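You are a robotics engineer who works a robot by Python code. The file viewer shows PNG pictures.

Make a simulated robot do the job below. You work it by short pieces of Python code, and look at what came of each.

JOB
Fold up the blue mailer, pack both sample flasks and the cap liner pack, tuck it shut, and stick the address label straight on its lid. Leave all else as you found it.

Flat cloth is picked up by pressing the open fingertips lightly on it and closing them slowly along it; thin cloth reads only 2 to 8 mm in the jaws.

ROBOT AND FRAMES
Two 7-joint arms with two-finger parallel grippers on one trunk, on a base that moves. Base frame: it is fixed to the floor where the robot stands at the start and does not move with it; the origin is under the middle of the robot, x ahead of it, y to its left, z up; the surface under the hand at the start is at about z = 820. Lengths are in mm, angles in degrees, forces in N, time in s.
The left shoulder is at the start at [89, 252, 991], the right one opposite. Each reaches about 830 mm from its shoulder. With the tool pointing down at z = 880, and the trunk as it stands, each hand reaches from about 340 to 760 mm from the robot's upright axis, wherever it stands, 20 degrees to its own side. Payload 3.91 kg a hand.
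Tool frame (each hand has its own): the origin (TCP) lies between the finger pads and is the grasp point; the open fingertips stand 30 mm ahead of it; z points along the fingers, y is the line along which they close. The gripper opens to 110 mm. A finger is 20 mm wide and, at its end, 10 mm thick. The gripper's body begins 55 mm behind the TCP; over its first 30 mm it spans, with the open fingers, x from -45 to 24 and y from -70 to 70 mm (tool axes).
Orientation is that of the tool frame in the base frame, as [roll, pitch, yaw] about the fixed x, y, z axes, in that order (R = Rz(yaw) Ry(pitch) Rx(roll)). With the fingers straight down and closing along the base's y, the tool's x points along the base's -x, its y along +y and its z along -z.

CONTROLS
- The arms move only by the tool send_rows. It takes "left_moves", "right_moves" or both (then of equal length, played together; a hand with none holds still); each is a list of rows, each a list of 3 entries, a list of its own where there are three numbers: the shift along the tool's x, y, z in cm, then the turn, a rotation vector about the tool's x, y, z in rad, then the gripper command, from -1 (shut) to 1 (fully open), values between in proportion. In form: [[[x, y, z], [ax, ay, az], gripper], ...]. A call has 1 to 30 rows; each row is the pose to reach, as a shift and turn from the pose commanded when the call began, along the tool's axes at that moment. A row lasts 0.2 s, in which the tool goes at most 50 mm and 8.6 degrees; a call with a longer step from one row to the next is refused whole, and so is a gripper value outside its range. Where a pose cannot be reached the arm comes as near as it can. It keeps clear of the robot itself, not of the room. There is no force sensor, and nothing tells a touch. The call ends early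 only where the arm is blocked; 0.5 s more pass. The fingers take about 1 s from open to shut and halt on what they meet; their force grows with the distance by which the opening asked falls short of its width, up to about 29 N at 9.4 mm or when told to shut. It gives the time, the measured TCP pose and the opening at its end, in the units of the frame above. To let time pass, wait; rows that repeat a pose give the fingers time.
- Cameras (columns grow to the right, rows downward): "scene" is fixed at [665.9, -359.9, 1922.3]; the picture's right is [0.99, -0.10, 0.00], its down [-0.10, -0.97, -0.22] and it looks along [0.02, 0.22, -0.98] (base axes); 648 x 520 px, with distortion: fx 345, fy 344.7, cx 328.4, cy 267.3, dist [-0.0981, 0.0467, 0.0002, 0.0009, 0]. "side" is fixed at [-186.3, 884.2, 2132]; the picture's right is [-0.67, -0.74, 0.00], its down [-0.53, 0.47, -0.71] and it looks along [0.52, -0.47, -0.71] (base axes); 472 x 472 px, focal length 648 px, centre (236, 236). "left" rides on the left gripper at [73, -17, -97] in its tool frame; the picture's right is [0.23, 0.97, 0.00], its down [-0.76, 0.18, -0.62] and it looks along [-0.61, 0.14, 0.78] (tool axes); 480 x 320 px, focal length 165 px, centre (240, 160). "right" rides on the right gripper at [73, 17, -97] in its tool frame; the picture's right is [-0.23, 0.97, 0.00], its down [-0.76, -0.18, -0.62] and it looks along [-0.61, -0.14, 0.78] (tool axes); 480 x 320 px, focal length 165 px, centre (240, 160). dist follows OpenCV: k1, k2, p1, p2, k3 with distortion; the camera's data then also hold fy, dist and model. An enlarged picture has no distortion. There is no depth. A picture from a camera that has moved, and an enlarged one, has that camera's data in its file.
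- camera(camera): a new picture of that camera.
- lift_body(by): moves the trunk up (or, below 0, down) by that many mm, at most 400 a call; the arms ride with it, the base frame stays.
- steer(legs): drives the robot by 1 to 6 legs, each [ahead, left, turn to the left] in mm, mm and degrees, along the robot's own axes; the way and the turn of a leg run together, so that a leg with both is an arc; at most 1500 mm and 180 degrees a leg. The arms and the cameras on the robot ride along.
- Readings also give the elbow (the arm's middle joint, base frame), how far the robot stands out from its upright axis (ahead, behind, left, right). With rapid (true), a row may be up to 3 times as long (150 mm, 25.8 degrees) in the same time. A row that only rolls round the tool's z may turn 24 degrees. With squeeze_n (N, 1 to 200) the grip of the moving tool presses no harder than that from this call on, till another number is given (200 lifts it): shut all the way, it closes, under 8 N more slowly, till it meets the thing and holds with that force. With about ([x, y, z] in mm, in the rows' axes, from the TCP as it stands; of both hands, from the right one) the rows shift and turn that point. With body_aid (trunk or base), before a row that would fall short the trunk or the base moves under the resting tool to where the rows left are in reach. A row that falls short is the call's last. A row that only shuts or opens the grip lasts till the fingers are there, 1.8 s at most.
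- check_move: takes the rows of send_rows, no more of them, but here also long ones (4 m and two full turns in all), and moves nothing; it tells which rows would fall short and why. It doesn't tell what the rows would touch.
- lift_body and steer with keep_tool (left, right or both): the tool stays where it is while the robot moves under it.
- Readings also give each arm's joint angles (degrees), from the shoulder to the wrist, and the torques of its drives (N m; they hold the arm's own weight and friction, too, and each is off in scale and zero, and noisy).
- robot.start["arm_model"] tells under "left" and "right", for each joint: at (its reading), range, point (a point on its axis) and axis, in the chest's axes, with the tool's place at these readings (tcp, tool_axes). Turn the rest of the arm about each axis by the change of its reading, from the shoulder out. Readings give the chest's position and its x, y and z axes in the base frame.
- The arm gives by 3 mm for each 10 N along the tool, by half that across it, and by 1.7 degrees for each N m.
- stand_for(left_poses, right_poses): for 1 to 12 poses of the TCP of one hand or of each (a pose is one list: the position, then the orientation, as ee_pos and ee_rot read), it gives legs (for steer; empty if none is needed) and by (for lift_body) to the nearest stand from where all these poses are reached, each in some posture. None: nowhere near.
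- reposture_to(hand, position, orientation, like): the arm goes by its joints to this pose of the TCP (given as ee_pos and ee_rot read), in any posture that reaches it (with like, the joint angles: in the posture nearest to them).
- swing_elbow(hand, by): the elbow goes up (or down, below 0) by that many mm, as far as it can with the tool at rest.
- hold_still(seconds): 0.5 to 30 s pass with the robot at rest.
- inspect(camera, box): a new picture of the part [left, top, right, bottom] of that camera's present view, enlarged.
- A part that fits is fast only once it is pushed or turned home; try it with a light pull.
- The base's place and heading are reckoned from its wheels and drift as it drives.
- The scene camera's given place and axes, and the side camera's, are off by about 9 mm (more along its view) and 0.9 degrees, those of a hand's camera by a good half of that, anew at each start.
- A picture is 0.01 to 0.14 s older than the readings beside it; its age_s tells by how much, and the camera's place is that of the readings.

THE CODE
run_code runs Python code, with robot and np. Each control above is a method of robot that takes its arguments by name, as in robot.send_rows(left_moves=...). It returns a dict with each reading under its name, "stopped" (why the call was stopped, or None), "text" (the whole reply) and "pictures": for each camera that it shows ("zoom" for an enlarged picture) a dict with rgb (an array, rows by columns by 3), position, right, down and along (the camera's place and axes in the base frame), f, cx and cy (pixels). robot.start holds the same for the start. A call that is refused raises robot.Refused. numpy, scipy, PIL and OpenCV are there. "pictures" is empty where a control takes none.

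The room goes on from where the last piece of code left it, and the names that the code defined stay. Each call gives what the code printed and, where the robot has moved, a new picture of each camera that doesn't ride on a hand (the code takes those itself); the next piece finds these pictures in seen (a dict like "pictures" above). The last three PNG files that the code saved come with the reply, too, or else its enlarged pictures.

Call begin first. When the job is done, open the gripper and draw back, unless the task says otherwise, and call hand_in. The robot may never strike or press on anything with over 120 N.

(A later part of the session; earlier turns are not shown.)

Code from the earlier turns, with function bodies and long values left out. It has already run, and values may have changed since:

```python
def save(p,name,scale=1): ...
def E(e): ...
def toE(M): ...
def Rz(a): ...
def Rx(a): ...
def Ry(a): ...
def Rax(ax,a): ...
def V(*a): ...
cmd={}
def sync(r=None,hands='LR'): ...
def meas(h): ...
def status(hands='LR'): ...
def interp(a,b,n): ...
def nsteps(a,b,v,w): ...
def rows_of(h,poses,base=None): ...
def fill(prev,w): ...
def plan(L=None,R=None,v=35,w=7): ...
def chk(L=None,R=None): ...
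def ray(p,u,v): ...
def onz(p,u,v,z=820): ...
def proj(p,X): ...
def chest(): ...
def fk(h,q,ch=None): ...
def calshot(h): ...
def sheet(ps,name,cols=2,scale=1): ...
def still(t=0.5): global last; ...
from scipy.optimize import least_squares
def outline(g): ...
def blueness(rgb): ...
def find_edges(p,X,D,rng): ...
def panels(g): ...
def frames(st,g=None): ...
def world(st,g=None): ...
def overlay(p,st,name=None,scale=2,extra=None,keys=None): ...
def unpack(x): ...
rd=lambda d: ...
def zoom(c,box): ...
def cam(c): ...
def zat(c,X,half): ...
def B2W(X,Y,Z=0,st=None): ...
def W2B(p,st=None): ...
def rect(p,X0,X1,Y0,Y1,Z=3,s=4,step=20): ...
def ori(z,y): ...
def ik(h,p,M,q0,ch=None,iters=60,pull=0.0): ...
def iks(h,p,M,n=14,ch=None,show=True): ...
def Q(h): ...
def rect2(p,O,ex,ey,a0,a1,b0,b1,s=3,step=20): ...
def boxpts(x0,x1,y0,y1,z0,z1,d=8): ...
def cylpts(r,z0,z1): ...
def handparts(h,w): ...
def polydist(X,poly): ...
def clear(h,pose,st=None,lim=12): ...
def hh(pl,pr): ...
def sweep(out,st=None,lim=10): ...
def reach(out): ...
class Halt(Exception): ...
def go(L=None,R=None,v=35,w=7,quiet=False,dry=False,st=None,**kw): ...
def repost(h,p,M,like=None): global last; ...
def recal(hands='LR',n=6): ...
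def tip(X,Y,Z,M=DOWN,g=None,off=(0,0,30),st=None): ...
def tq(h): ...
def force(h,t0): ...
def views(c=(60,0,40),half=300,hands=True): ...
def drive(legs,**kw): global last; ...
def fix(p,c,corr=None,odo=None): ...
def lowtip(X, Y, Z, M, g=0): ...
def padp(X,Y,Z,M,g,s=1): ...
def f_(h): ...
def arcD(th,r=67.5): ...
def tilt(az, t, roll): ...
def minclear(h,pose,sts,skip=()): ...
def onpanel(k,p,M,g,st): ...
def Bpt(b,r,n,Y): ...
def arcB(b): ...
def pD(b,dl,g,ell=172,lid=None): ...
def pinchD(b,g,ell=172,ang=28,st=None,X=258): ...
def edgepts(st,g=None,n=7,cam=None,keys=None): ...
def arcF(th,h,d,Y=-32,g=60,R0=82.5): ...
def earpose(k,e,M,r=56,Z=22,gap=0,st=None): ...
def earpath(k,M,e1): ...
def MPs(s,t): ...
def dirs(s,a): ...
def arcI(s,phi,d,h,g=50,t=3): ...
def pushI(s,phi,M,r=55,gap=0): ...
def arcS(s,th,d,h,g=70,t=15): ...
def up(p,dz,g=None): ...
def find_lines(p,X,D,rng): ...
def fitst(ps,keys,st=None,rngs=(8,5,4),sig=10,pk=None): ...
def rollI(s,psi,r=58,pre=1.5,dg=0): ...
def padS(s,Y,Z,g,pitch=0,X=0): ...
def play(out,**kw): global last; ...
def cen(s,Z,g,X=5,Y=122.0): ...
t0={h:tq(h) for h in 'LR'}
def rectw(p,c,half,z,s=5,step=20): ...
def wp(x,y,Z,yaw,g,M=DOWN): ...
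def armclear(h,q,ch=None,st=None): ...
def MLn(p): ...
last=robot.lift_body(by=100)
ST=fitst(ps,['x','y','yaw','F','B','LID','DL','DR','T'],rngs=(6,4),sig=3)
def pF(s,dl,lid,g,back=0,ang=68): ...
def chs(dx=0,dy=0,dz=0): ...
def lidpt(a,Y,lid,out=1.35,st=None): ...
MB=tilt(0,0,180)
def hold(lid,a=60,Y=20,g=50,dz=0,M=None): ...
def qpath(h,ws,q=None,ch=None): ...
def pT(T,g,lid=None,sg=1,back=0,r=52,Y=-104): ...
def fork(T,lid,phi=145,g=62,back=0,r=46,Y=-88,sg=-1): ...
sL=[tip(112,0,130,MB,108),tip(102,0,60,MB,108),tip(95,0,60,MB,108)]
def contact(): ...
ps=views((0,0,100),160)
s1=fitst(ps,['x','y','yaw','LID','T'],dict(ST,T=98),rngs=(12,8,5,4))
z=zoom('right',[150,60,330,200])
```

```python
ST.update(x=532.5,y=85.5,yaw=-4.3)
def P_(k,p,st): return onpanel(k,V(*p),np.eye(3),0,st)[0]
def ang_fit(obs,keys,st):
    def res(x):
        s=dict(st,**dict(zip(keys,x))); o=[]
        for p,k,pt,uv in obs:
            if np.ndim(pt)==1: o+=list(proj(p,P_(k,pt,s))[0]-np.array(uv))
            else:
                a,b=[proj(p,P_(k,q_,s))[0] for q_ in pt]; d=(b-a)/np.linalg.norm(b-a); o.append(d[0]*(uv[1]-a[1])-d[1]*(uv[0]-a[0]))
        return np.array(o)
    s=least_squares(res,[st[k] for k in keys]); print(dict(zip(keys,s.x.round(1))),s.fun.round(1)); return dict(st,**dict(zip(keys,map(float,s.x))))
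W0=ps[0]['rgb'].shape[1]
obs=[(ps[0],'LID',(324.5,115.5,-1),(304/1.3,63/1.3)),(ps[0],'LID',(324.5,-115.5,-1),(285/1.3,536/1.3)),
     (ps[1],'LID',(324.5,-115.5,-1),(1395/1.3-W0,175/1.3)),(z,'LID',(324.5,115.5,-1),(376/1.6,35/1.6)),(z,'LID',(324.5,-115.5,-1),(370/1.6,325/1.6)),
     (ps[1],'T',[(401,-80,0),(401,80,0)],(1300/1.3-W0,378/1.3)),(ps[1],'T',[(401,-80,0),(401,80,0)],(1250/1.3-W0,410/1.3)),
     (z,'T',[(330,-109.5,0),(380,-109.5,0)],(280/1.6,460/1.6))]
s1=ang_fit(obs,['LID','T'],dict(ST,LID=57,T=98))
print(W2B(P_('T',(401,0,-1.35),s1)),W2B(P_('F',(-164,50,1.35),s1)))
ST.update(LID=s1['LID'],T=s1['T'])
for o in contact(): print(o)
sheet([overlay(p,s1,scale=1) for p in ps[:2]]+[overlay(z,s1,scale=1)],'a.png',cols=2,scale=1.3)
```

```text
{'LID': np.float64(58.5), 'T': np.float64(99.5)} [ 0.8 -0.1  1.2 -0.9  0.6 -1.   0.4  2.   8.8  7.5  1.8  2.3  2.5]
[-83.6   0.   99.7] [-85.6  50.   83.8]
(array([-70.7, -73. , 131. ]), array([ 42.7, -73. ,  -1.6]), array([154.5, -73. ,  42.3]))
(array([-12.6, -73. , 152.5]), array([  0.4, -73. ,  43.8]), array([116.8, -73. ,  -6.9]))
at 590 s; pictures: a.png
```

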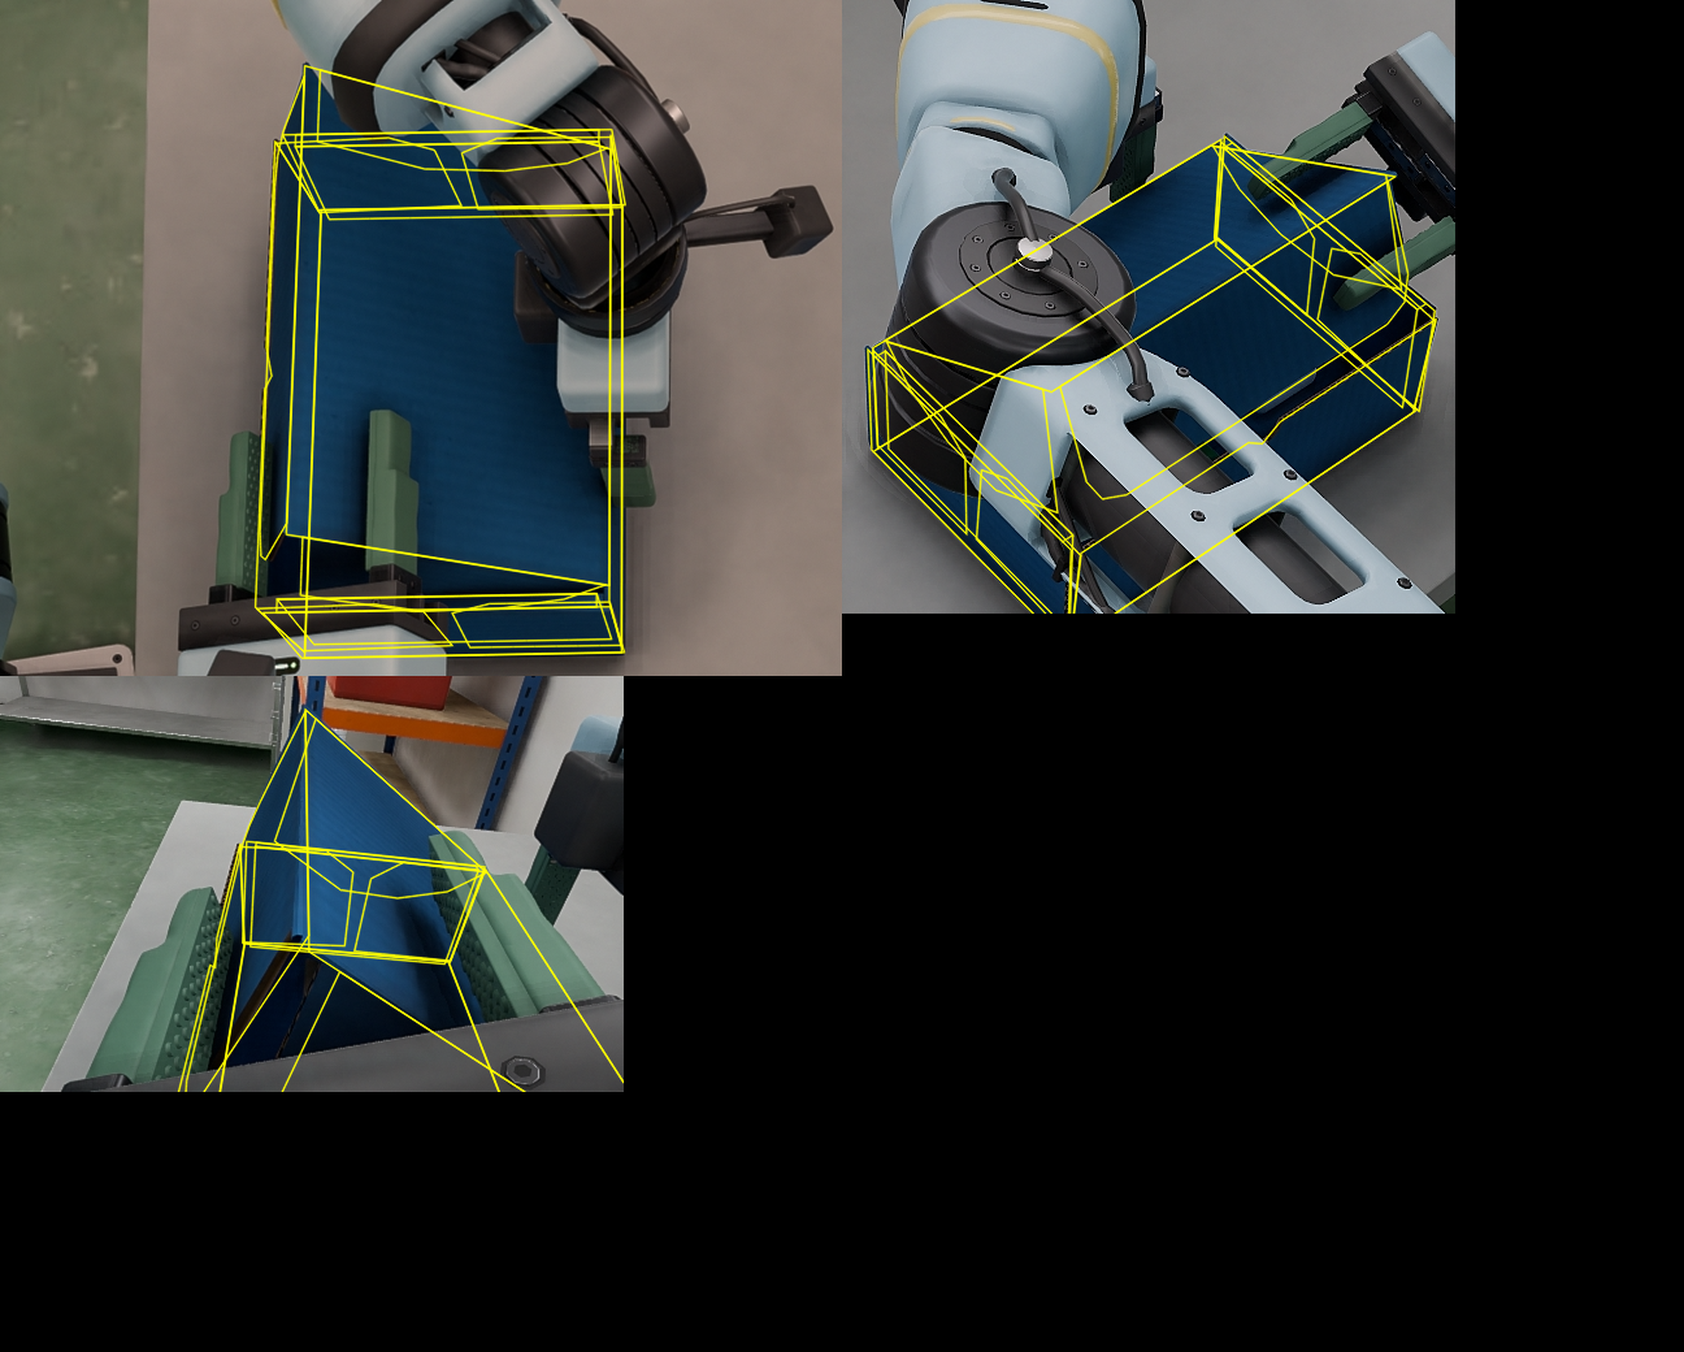

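```python
ST.update(LID=58.3,T=100)
for l in (66,68,70,71):
    print(l,{k:round(float(v),1) for k,v in clear('R',fork(105,l,133.8,r=43),dict(ST,LID=l,T=105),10).items()})
go(R=[fork(105,58.3,142,r=43),fork(105,58.8,133.8,r=43)],v=3,w=3)
print(f_('L'))
a1=views((-40,0,100),150,False)
go(R=[fork(105,l,133.8,r=43) for l in (61,63,65,67,69)],v=3,w=3)
print(f_('L'))
ps=views((-40,0,100),150)
sheet(a1+ps[:2],'a.png',cols=2,scale=1.3)
z=zoom('right',[150,60,330,200]); save(z,'b.png',1.6)
```

```text
66 {('f+', 'LID'): -1.1, ('f+', 'DR'): 0.6, ('f-', 'T'): -1.5}
68 {('f+', 'LID'): -1.1, ('f+', 'DR'): 0.6, ('f-', 'T'): -1.5}
70 {('f+', 'LID'): -1.1, ('f+', 'DR'): 0.6, ('f-', 'F'): 7.4, ('f-', 'T'): -1.5, ('f-', 'EFR'): 9.1, ('f-', 'SR'): 7.2, ('f-', 'PR'): 8.4, ('f-', 'IR'): 9.8}
71 {('f+', 'LID'): -1.1, ('f+', 'DR'): 0.6, ('f-', 'F'): 4.5, ('f-', 'T'): -1.5, ('f-', 'EFR'): 6.2, ('f-', 'SR'): 4.8, ('f-', 'PR'): 5.9, ('f-', 'IR'): 7.6}
R pos [486.9  -1.5 964.1] rot [ 90.1 -78.  175.6] w 62.8 err [-0.3 -2.2 -0.3] 0.1deg q [  75.   50.  -68.  110.  -24.   30. -106.] el [ 278. -426.  990.]
t 591.7 stopped None
[3.6 0.6 0.3]
R pos [478.8   1.4 943.2] rot [ 90.2 -68.1 175.6] w 62.8 err [0.3 0.1 1.3] 0.2deg q [  70.   49.  -65.  109.  -28.   31. -116.] el [ 265. -424.  970.]
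t 593.9 stopped None
[2.8 0.7 0.3]
at 594 s; pictures: scene, side, a.png, b.png
```

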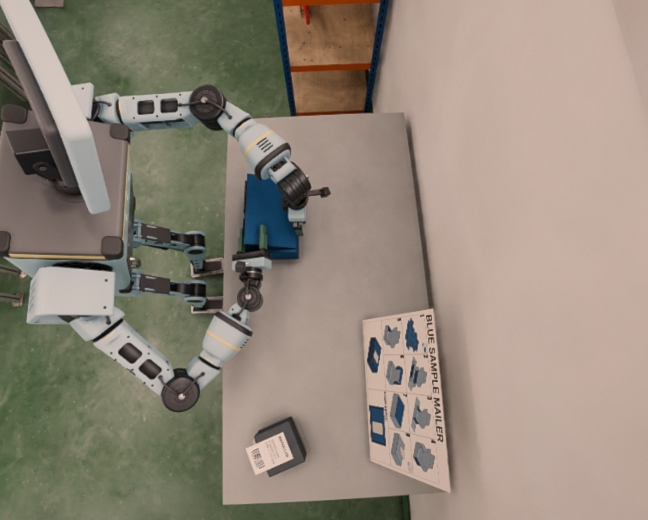

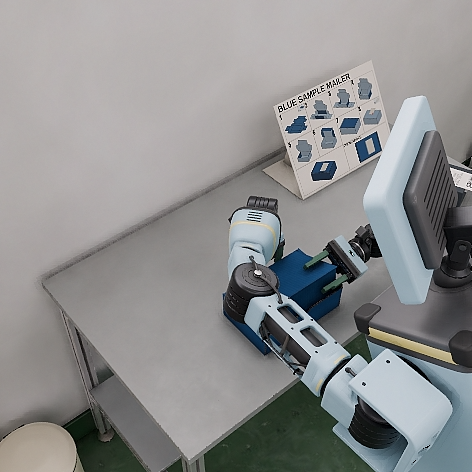

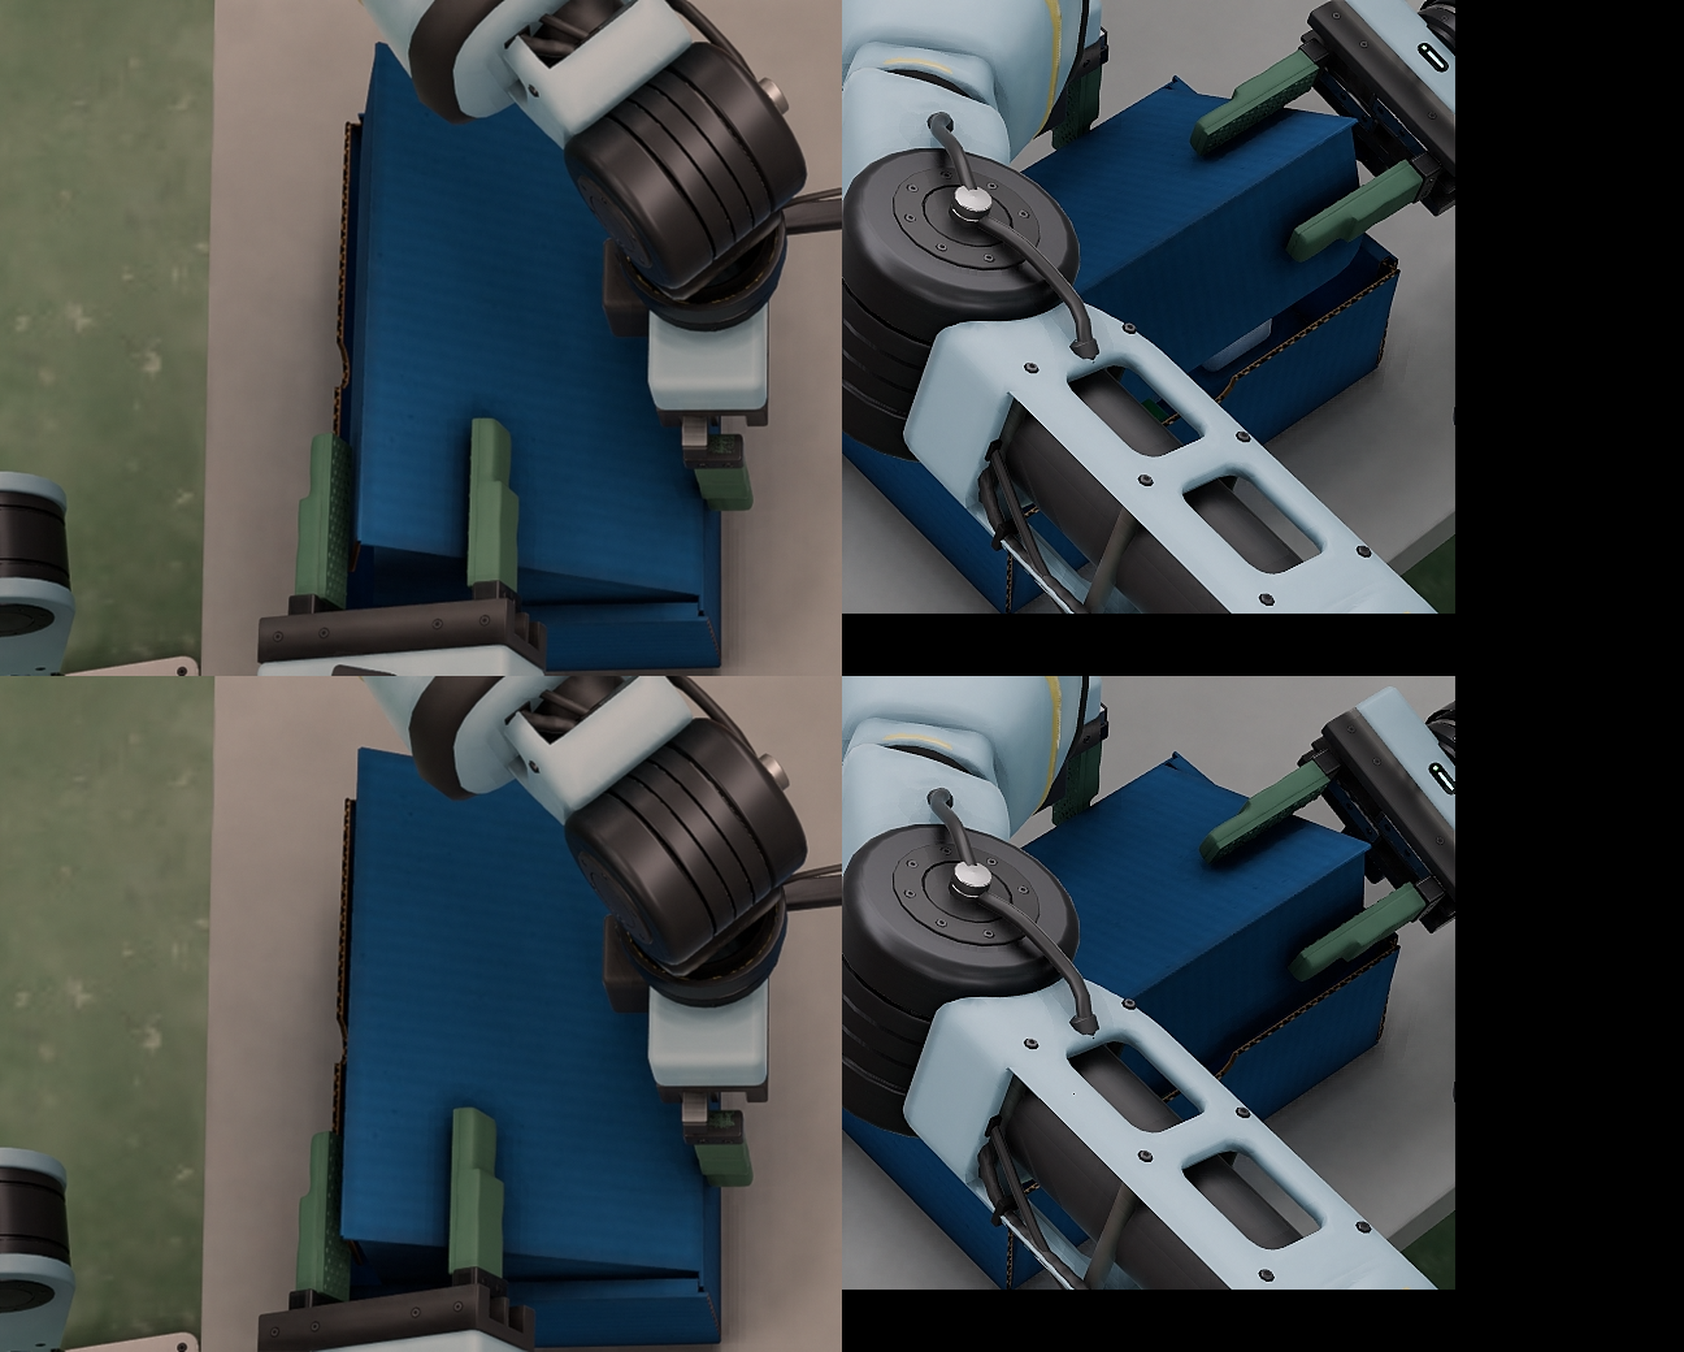

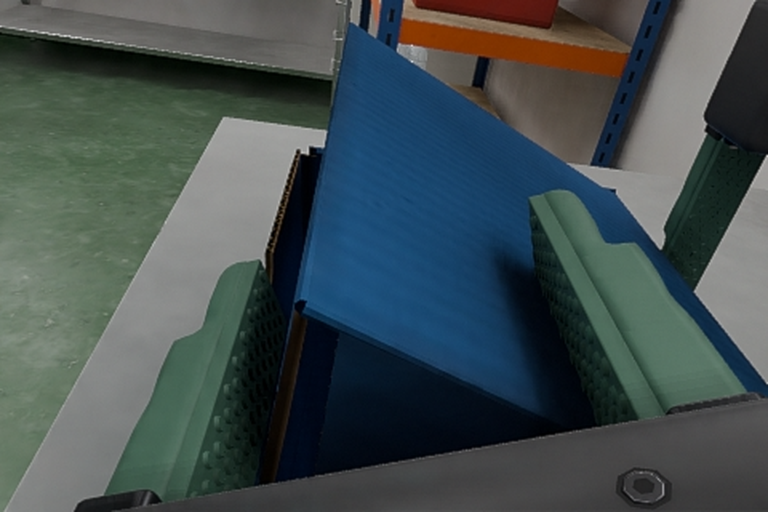

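```python
ST.update(LID=69,T=104)
def onef(lid,phi,b=46,g=62,Y=-88,lift=0):
    f=np.radians(phi); u=V(np.cos(f),0,np.sin(f)); j=V(-np.sin(f),0,np.cos(f))
    P2=V(324.5-b,Y,-1.35-lift); z=V(0,1,0); x=-u; M=np.stack([x,np.cross(z,x),z],1)
    return onpanel('LID',P2-10*u-g/2*j,M,g,dict(ST,LID=lid))
for b in (52,54,56): print(b,onef(69,133.8,b)[0]-cmd['R'][0])
b_=54.5
for l,ph in ((69,120),(69,105),(73,95),(77,90),(81,88)):
    print(l,ph,{k:round(float(v),1) for k,v in clear('R',onef(l,ph,b_),dict(ST,LID=l,T=98),10).items()})
ws=[onef(l,ph,b_) for l,ph in ((69.5,125),(69.5,115),(70,105),(73,95),(77,90),(81,88))]
go(R=ws,dry=True,st=dict(ST,LID=81,T=95))
```

```text
52 [-2.3  0.2  1.3]
54 [-0.4  0.   0.5]
56 [ 1.4 -0.1 -0.2]
69 120 {('f+', 'LID'): -1.4, ('f+', 'DR'): 0.7, ('f-', 'T'): 0.5}
69 105 {('f+', 'LID'): -1.4, ('f+', 'DR'): 0.7, ('f-', 'LID'): 8.1, ('f-', 'T'): 4.5}
73 95 {('f+', 'LID'): -1.4, ('f+', 'DR'): 0.7, ('f-', 'LID'): 6.4, ('f-', 'T'): 4.9}
77 90 {('f+', 'LID'): -1.4, ('f+', 'DR'): 0.7, ('f-', 'LID'): 6.2, ('f-', 'T'): 4.9}
81 88 {('f+', 'LID'): -1.3, ('f+', 'DR'): 0.4, ('f-', 'LID'): 6.4, ('f-', 'T'): 5.7}
n 9 clear: {'R-f--LID': (1, 2), 'R-f--T': (0, 1), 'R-f--DR': (6, 0), 'R-f+-LID': (-1, 8), 'R-f+-DR': (0, 8)}
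at 594 s; pictures: scene, side
```

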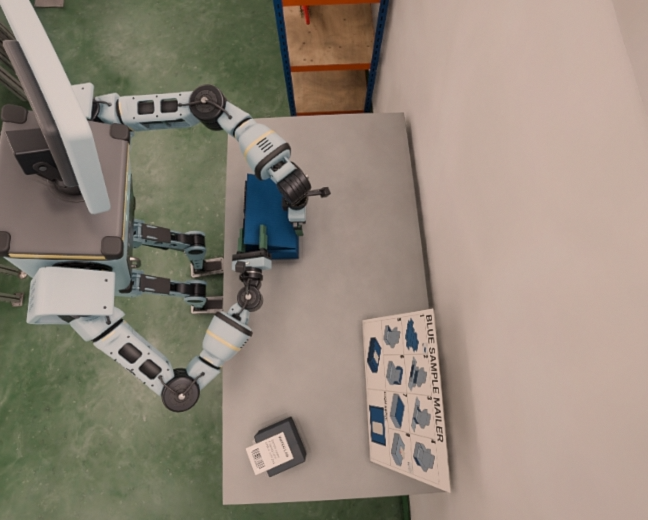

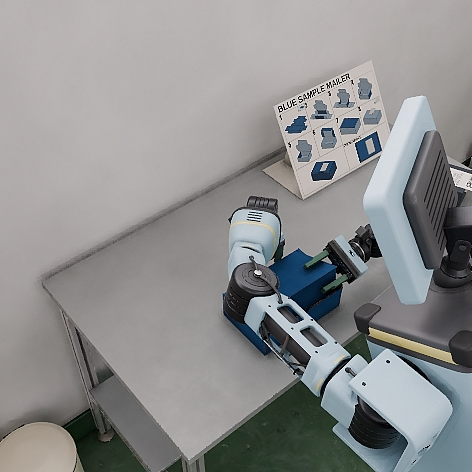

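```python
go(R=ws,v=4,w=4)
print(f_('L'))
ps=views((-20,0,90),170)
s1=fitst(ps,['x','y','yaw','LID','F'],dict(ST,LID=80,T=95),rngs=(6,4))
sheet(ps[:2],'a.png',cols=2,scale=1.3)
save(ps[3],'b.png',2)
```

```text
R pos [477.2  -0.3 940. ] rot [-90.  -78.4  -4.7] w 61.5 err [ 0.7 -1.8  0.4] 0.4deg q [ 75.  51. -72. 109. -18.  30. -92.] el [ 271. -428.  990.]
t 597.3 stopped None
[-0.2  0.3 -0.4]
[0, 7, 13, 4, 3, 9, 0, 0] med 0.59 {'x': 528.9, 'y': 85.5, 'yaw': -3.3, 'LID': 75.3, 'F': 87.3}
at 597 s; pictures: scene, side, a.png, b.png
```

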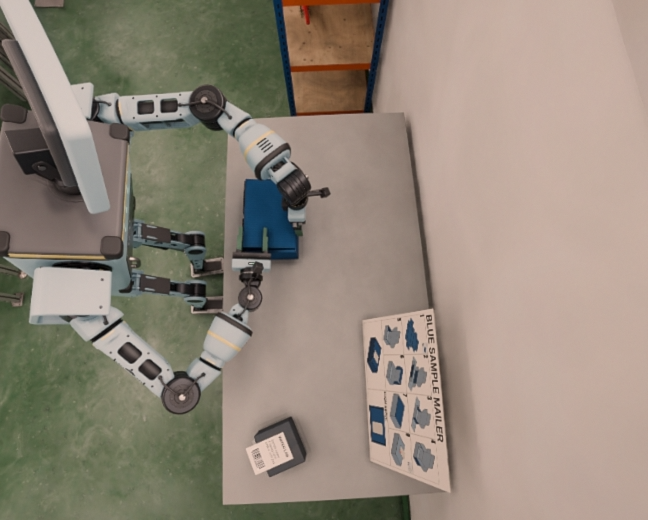

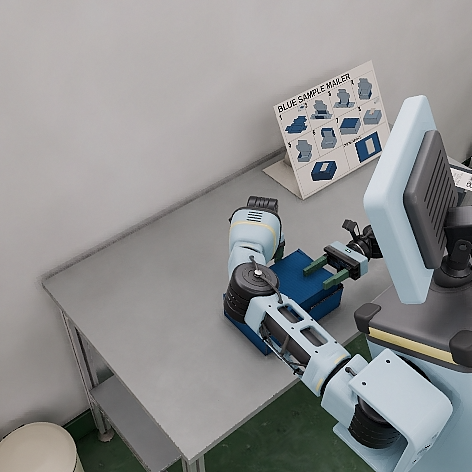

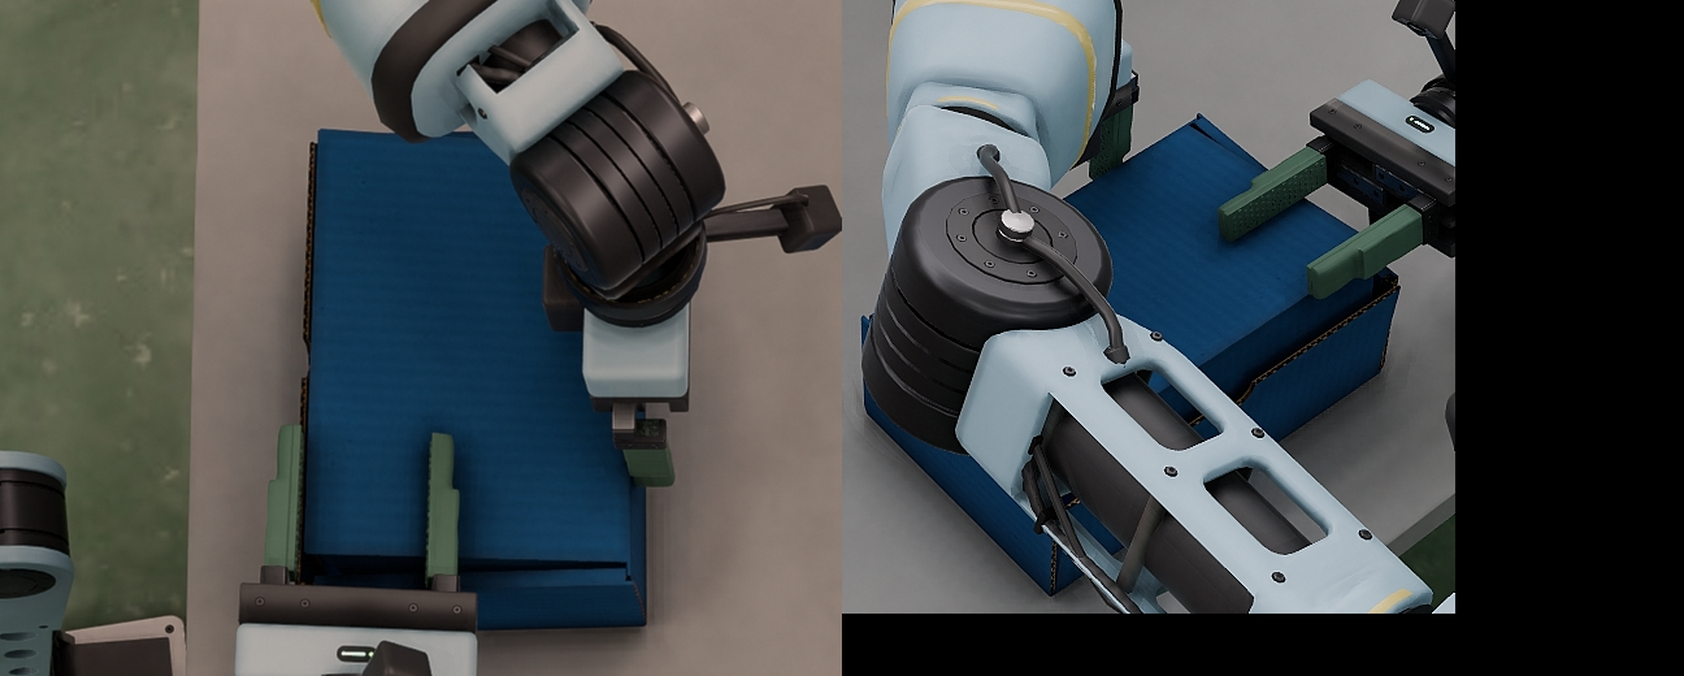

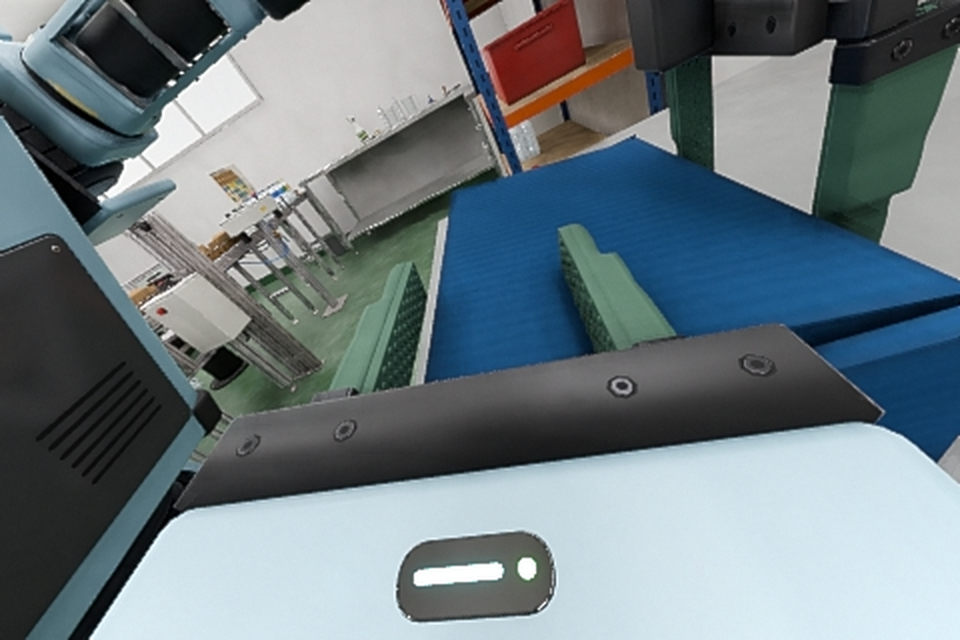

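```python
go(R=up(cmd['R'],25),v=8,quiet=True)
go(R=(cmd['R'][0]+Rz(ST['yaw'])@V(0,-110,0),None,None),L=[tip(103,0,62,MB,108),tip(103,0,135,MB,108),tip(-32,0,140,MB,108)])
recal('L',4)
ps=views((-20,0,90),170)
s1=fitst(ps,['x','y','yaw','LID','F'],dict(ST,x=529,yaw=-3.5,LID=78,T=95),rngs=(8,6,4))
sheet([overlay(p,s1,scale=1,keys=['LID','F','SR','SL','PR','PL','B']) for p in ps],'a.png',cols=2,scale=1.3)
```

```text
L pos [499.3  87.  989.6] rot [-179.9   -0.1   -3.9] w 108.2 err [-1.3 -0.9 -0.4] 0.4deg q [ 133.   15. -103.   96.  105.  -80. -107.] el [ 406.  376. 1226.]
R pos [ 469.5 -109.4  963.1] rot [-89.7 -78.1  -4.9] w 61.5 err [ 1.3 -1.2 -1.5] 0.4deg q [ 73.  66. -68. 110. -10.  44. -95.] el [ 218. -483. 1038.]
t 601.1 stopped None
recal L [-0.3 -0.7 -0.7] [0.  0.1 0.4] [0.5 0.5 0.8]
[11, 6, 1, 23, 6, 9, 0, 1] med 0.42 {'x': 529.9, 'y': 85.6, 'yaw': -4.0, 'LID': 79.6, 'F': 87.0}
at 603 s; pictures: scene, side, a.png
```

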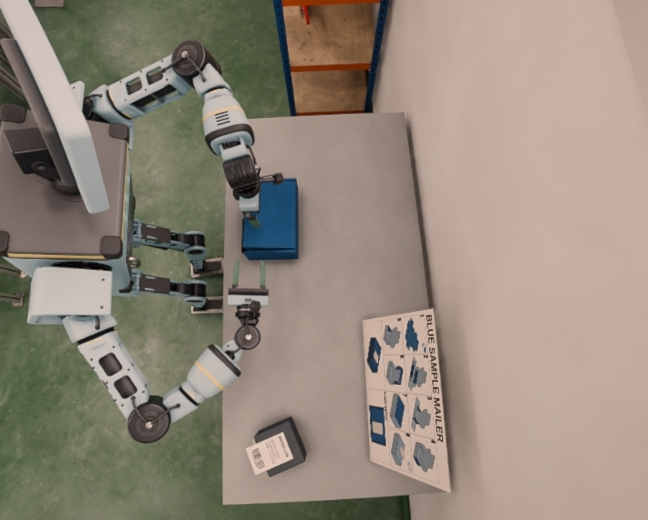

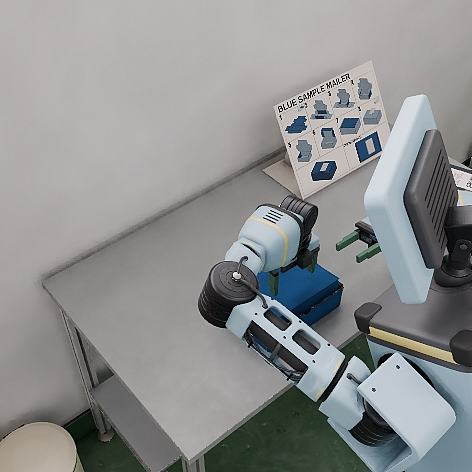

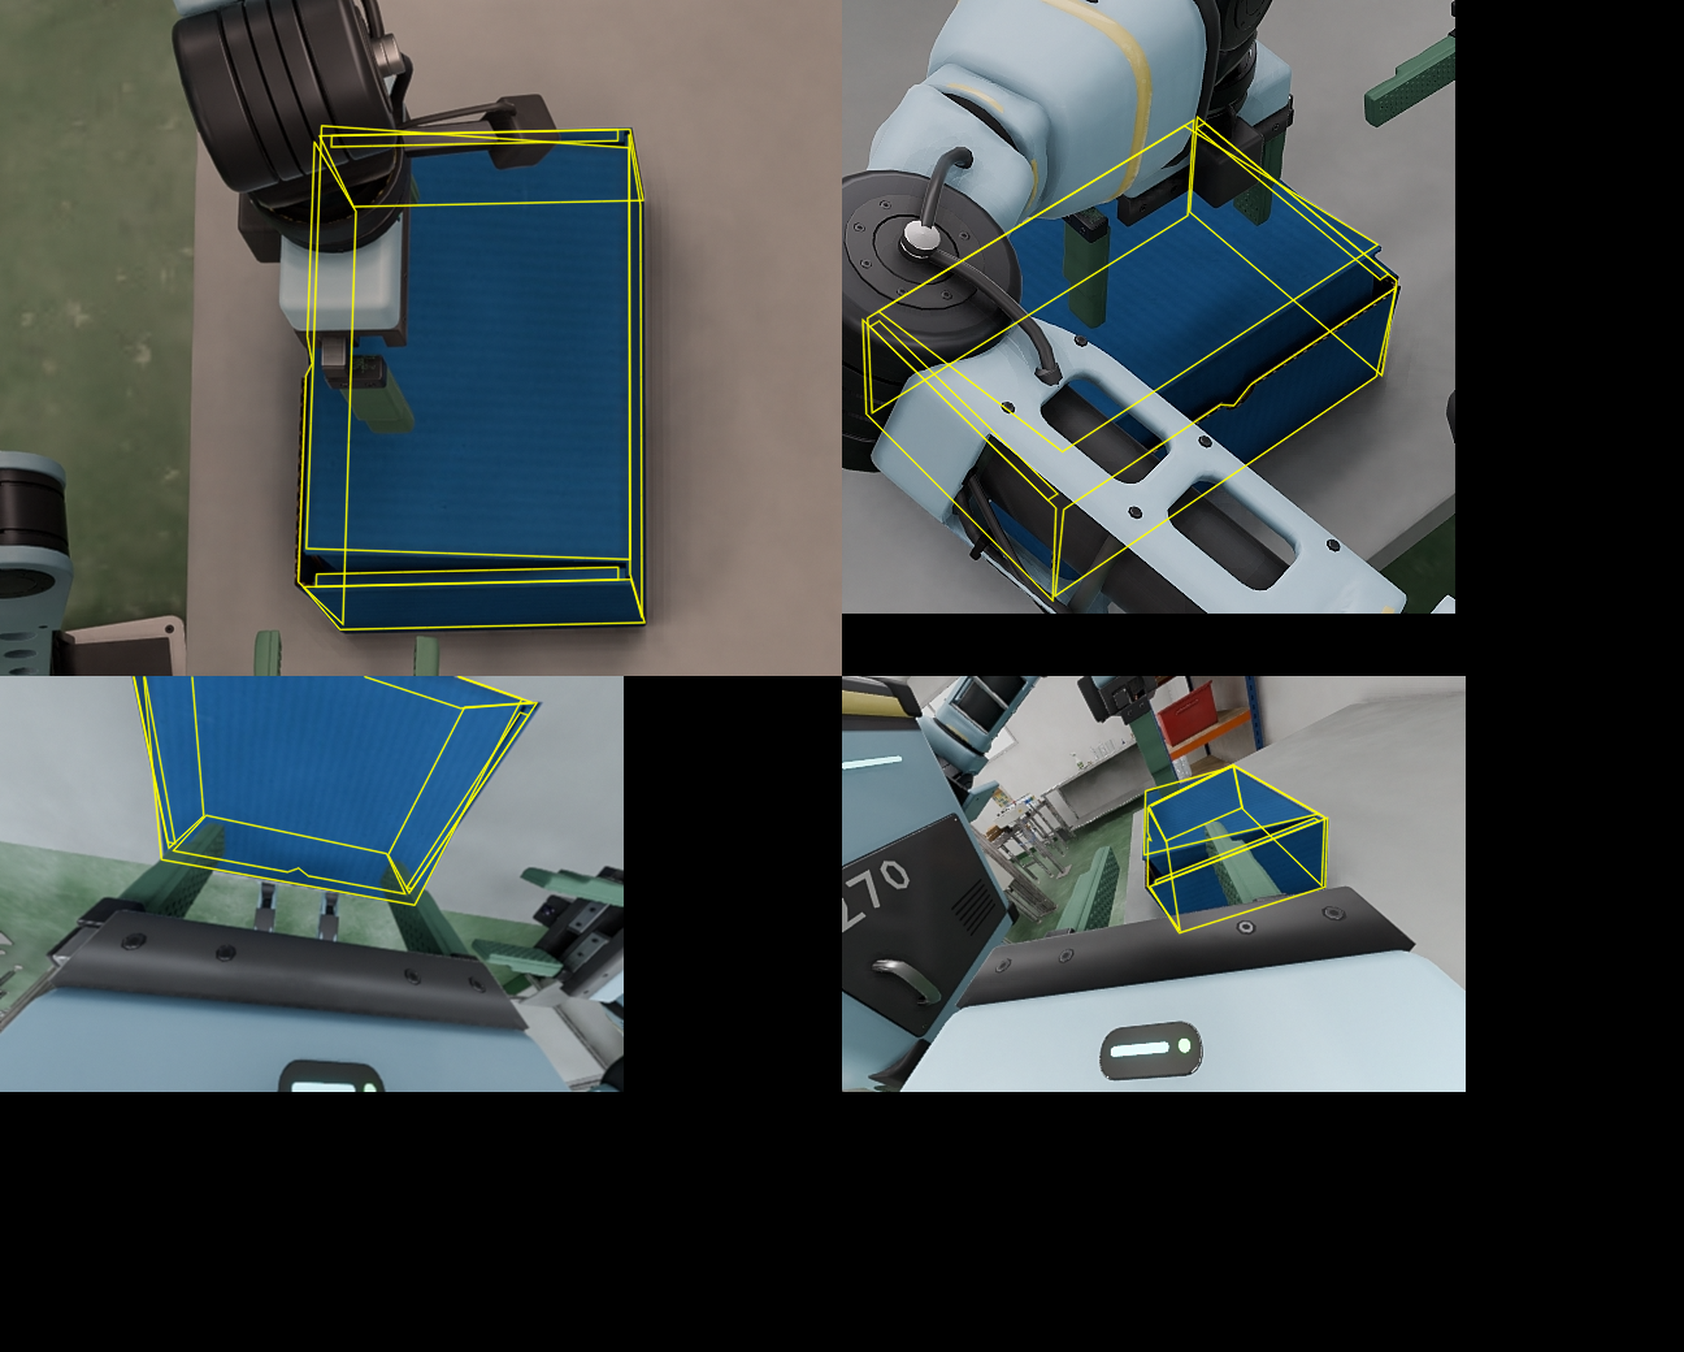

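```python
ST.update(x=529.9,y=85.6,yaw=-4.0,LID=79.6,F=87,T=94)
go(L=tip(-36,0,114,MB,108),v=8); t0['L']=tq('L')
for Z,X in ((106,-37),(100,-38),(95,-38.5),(91,-39),(88,-39),(85.5,-39),(83.5,-39)):
    go(L=tip(X,0,Z,MB,108),v=3,quiet=True); f=f_('L'); print(Z,f,(W2B(meas('L')[0])-V(0,0,30)).round(1))
    if f[2]>18: break
ps=views((-20,0,90),170)
sheet(ps[:2],'a.png',cols=2,scale=1.3)
z=zat('right',B2W(-20,-115,80),110); save(z,'b.png',2)
```

```text
L pos [495.7  88.1 965.2] rot [-179.9    0.1   -3.9] w 108.2 err [ 1.7 -0.   1.2] 0.2deg q [ 131.   15. -105.   97.  103.  -78. -106.] el [ 405.  376. 1214.]
t 604.4 stopped None
106 [-0.9  0.3  3.5] [-37.   -0.9 108.4]
100 [-1.2  0.5  3.7] [-36.9  -0.8 101.6]
95 [0.1 0.6 2.9] [-38.5  -0.4  95.6]
91 [0.2 0.3 2.8] [-38.8  -0.7  91.3]
88 [0.1 0.4 2.9] [-38.4   0.3  90.5]
85.5 [-1.2  0.8  3.5] [-38.1  -0.9  87.5]
83.5 [0.4 0.4 2.1] [-38.4  -0.7  84.7]
at 609 s; pictures: scene, side, a.png, b.png
```

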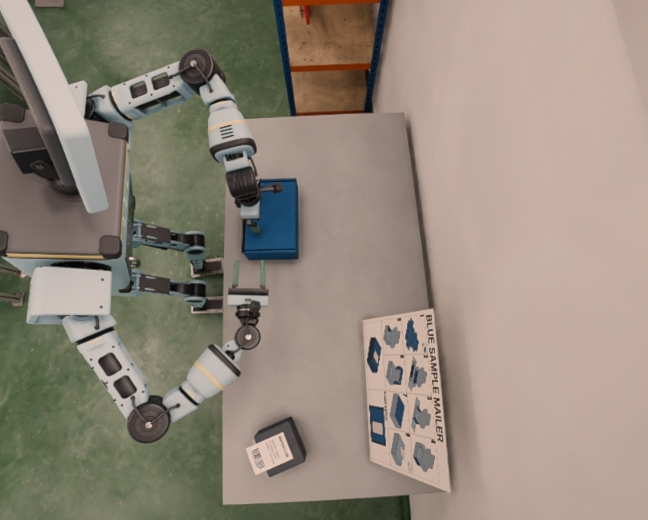

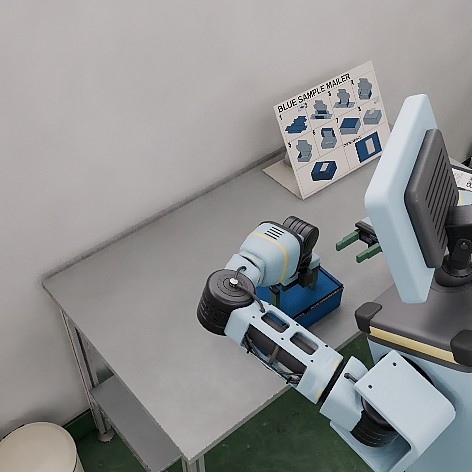

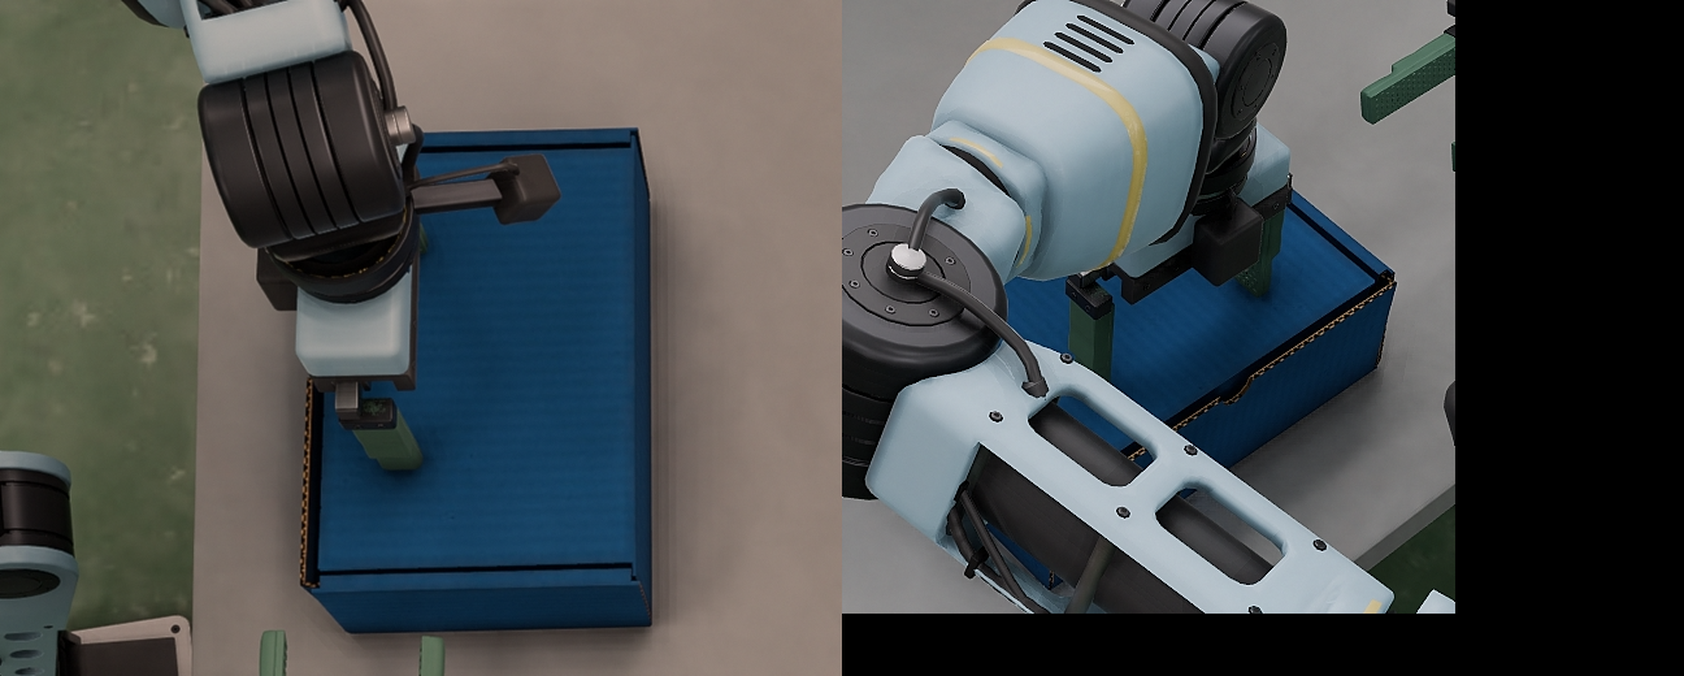

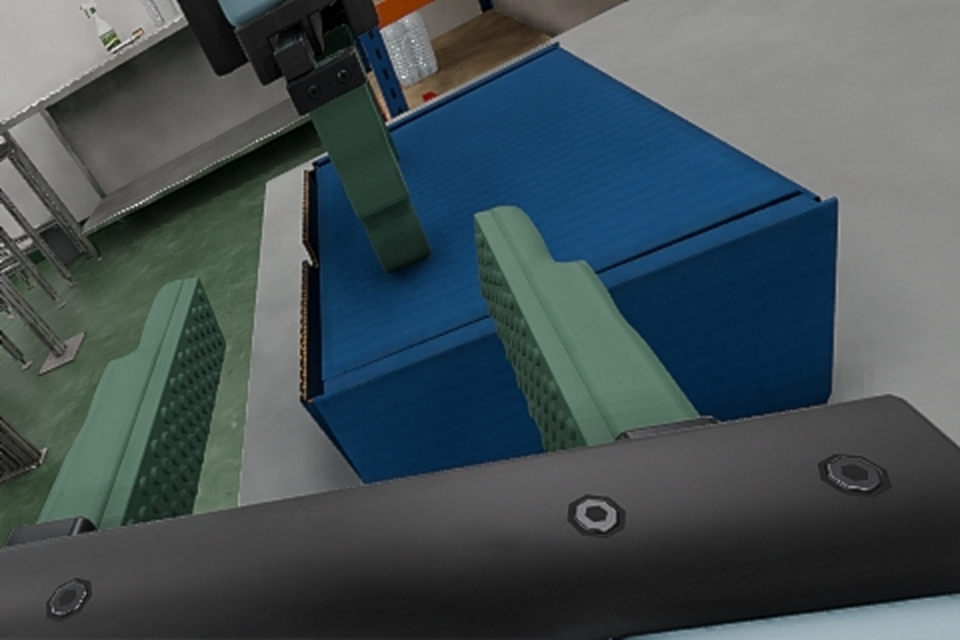

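```python
for Z in (82,80.5,79):
    go(L=tip(-39,0,Z,MB,108),v=2,quiet=True); f=f_('L'); print(Z,f,(W2B(meas('L')[0])-V(0,0,30)).round(1))
    if f[2]>7: break
z0=zat('right',B2W(-20,-115,80),110)
go(L=tip(-39,0,92,MB,108),v=2,quiet=True)
go(L=[tip(-39,0,150,MB,108),tip(-10,230,170,tilt(0,0,-110),60)])
still(3)
ps=views((0,0,60),170)
sheet(ps[:2],'a.png',cols=2,scale=1.3)
z=zat('right',B2W(-20,-115,80),110); sheet([z0,z],'b.png',cols=2,scale=1.7)
s1=fitst(ps,['x','y','yaw','LID','F','B'],dict(ST,LID=90,T=90),rngs=(8,6,4))
```

```text
82 [0.3 0.3 3. ] [-38.3  -0.3  82.9]
80.5 [-0.4  0.7  6. ] [-38.4  -0.2  82.6]
79 [-0.5  1.7  8.8] [-38.4  -0.2  82.5]
L pos [ 537.3  316.8 1021.6] rot [-179.9    0.1   66. ] w 59.4 err [1.3 1.1 1.6] 0.1deg q [ 145.   45. -114.  100.  108.  -83.  -64.] el [ 319.  533. 1238.]
t 615.3 stopped None
[11, 8, 30, 32, 3, 27, 0, 0] med 0.48 {'x': 529.8, 'y': 85.2, 'yaw': -4.1, 'LID': 96.5, 'F': 87.4, 'B': 92.4}
at 618 s; pictures: scene, side, a.png, b.png
```

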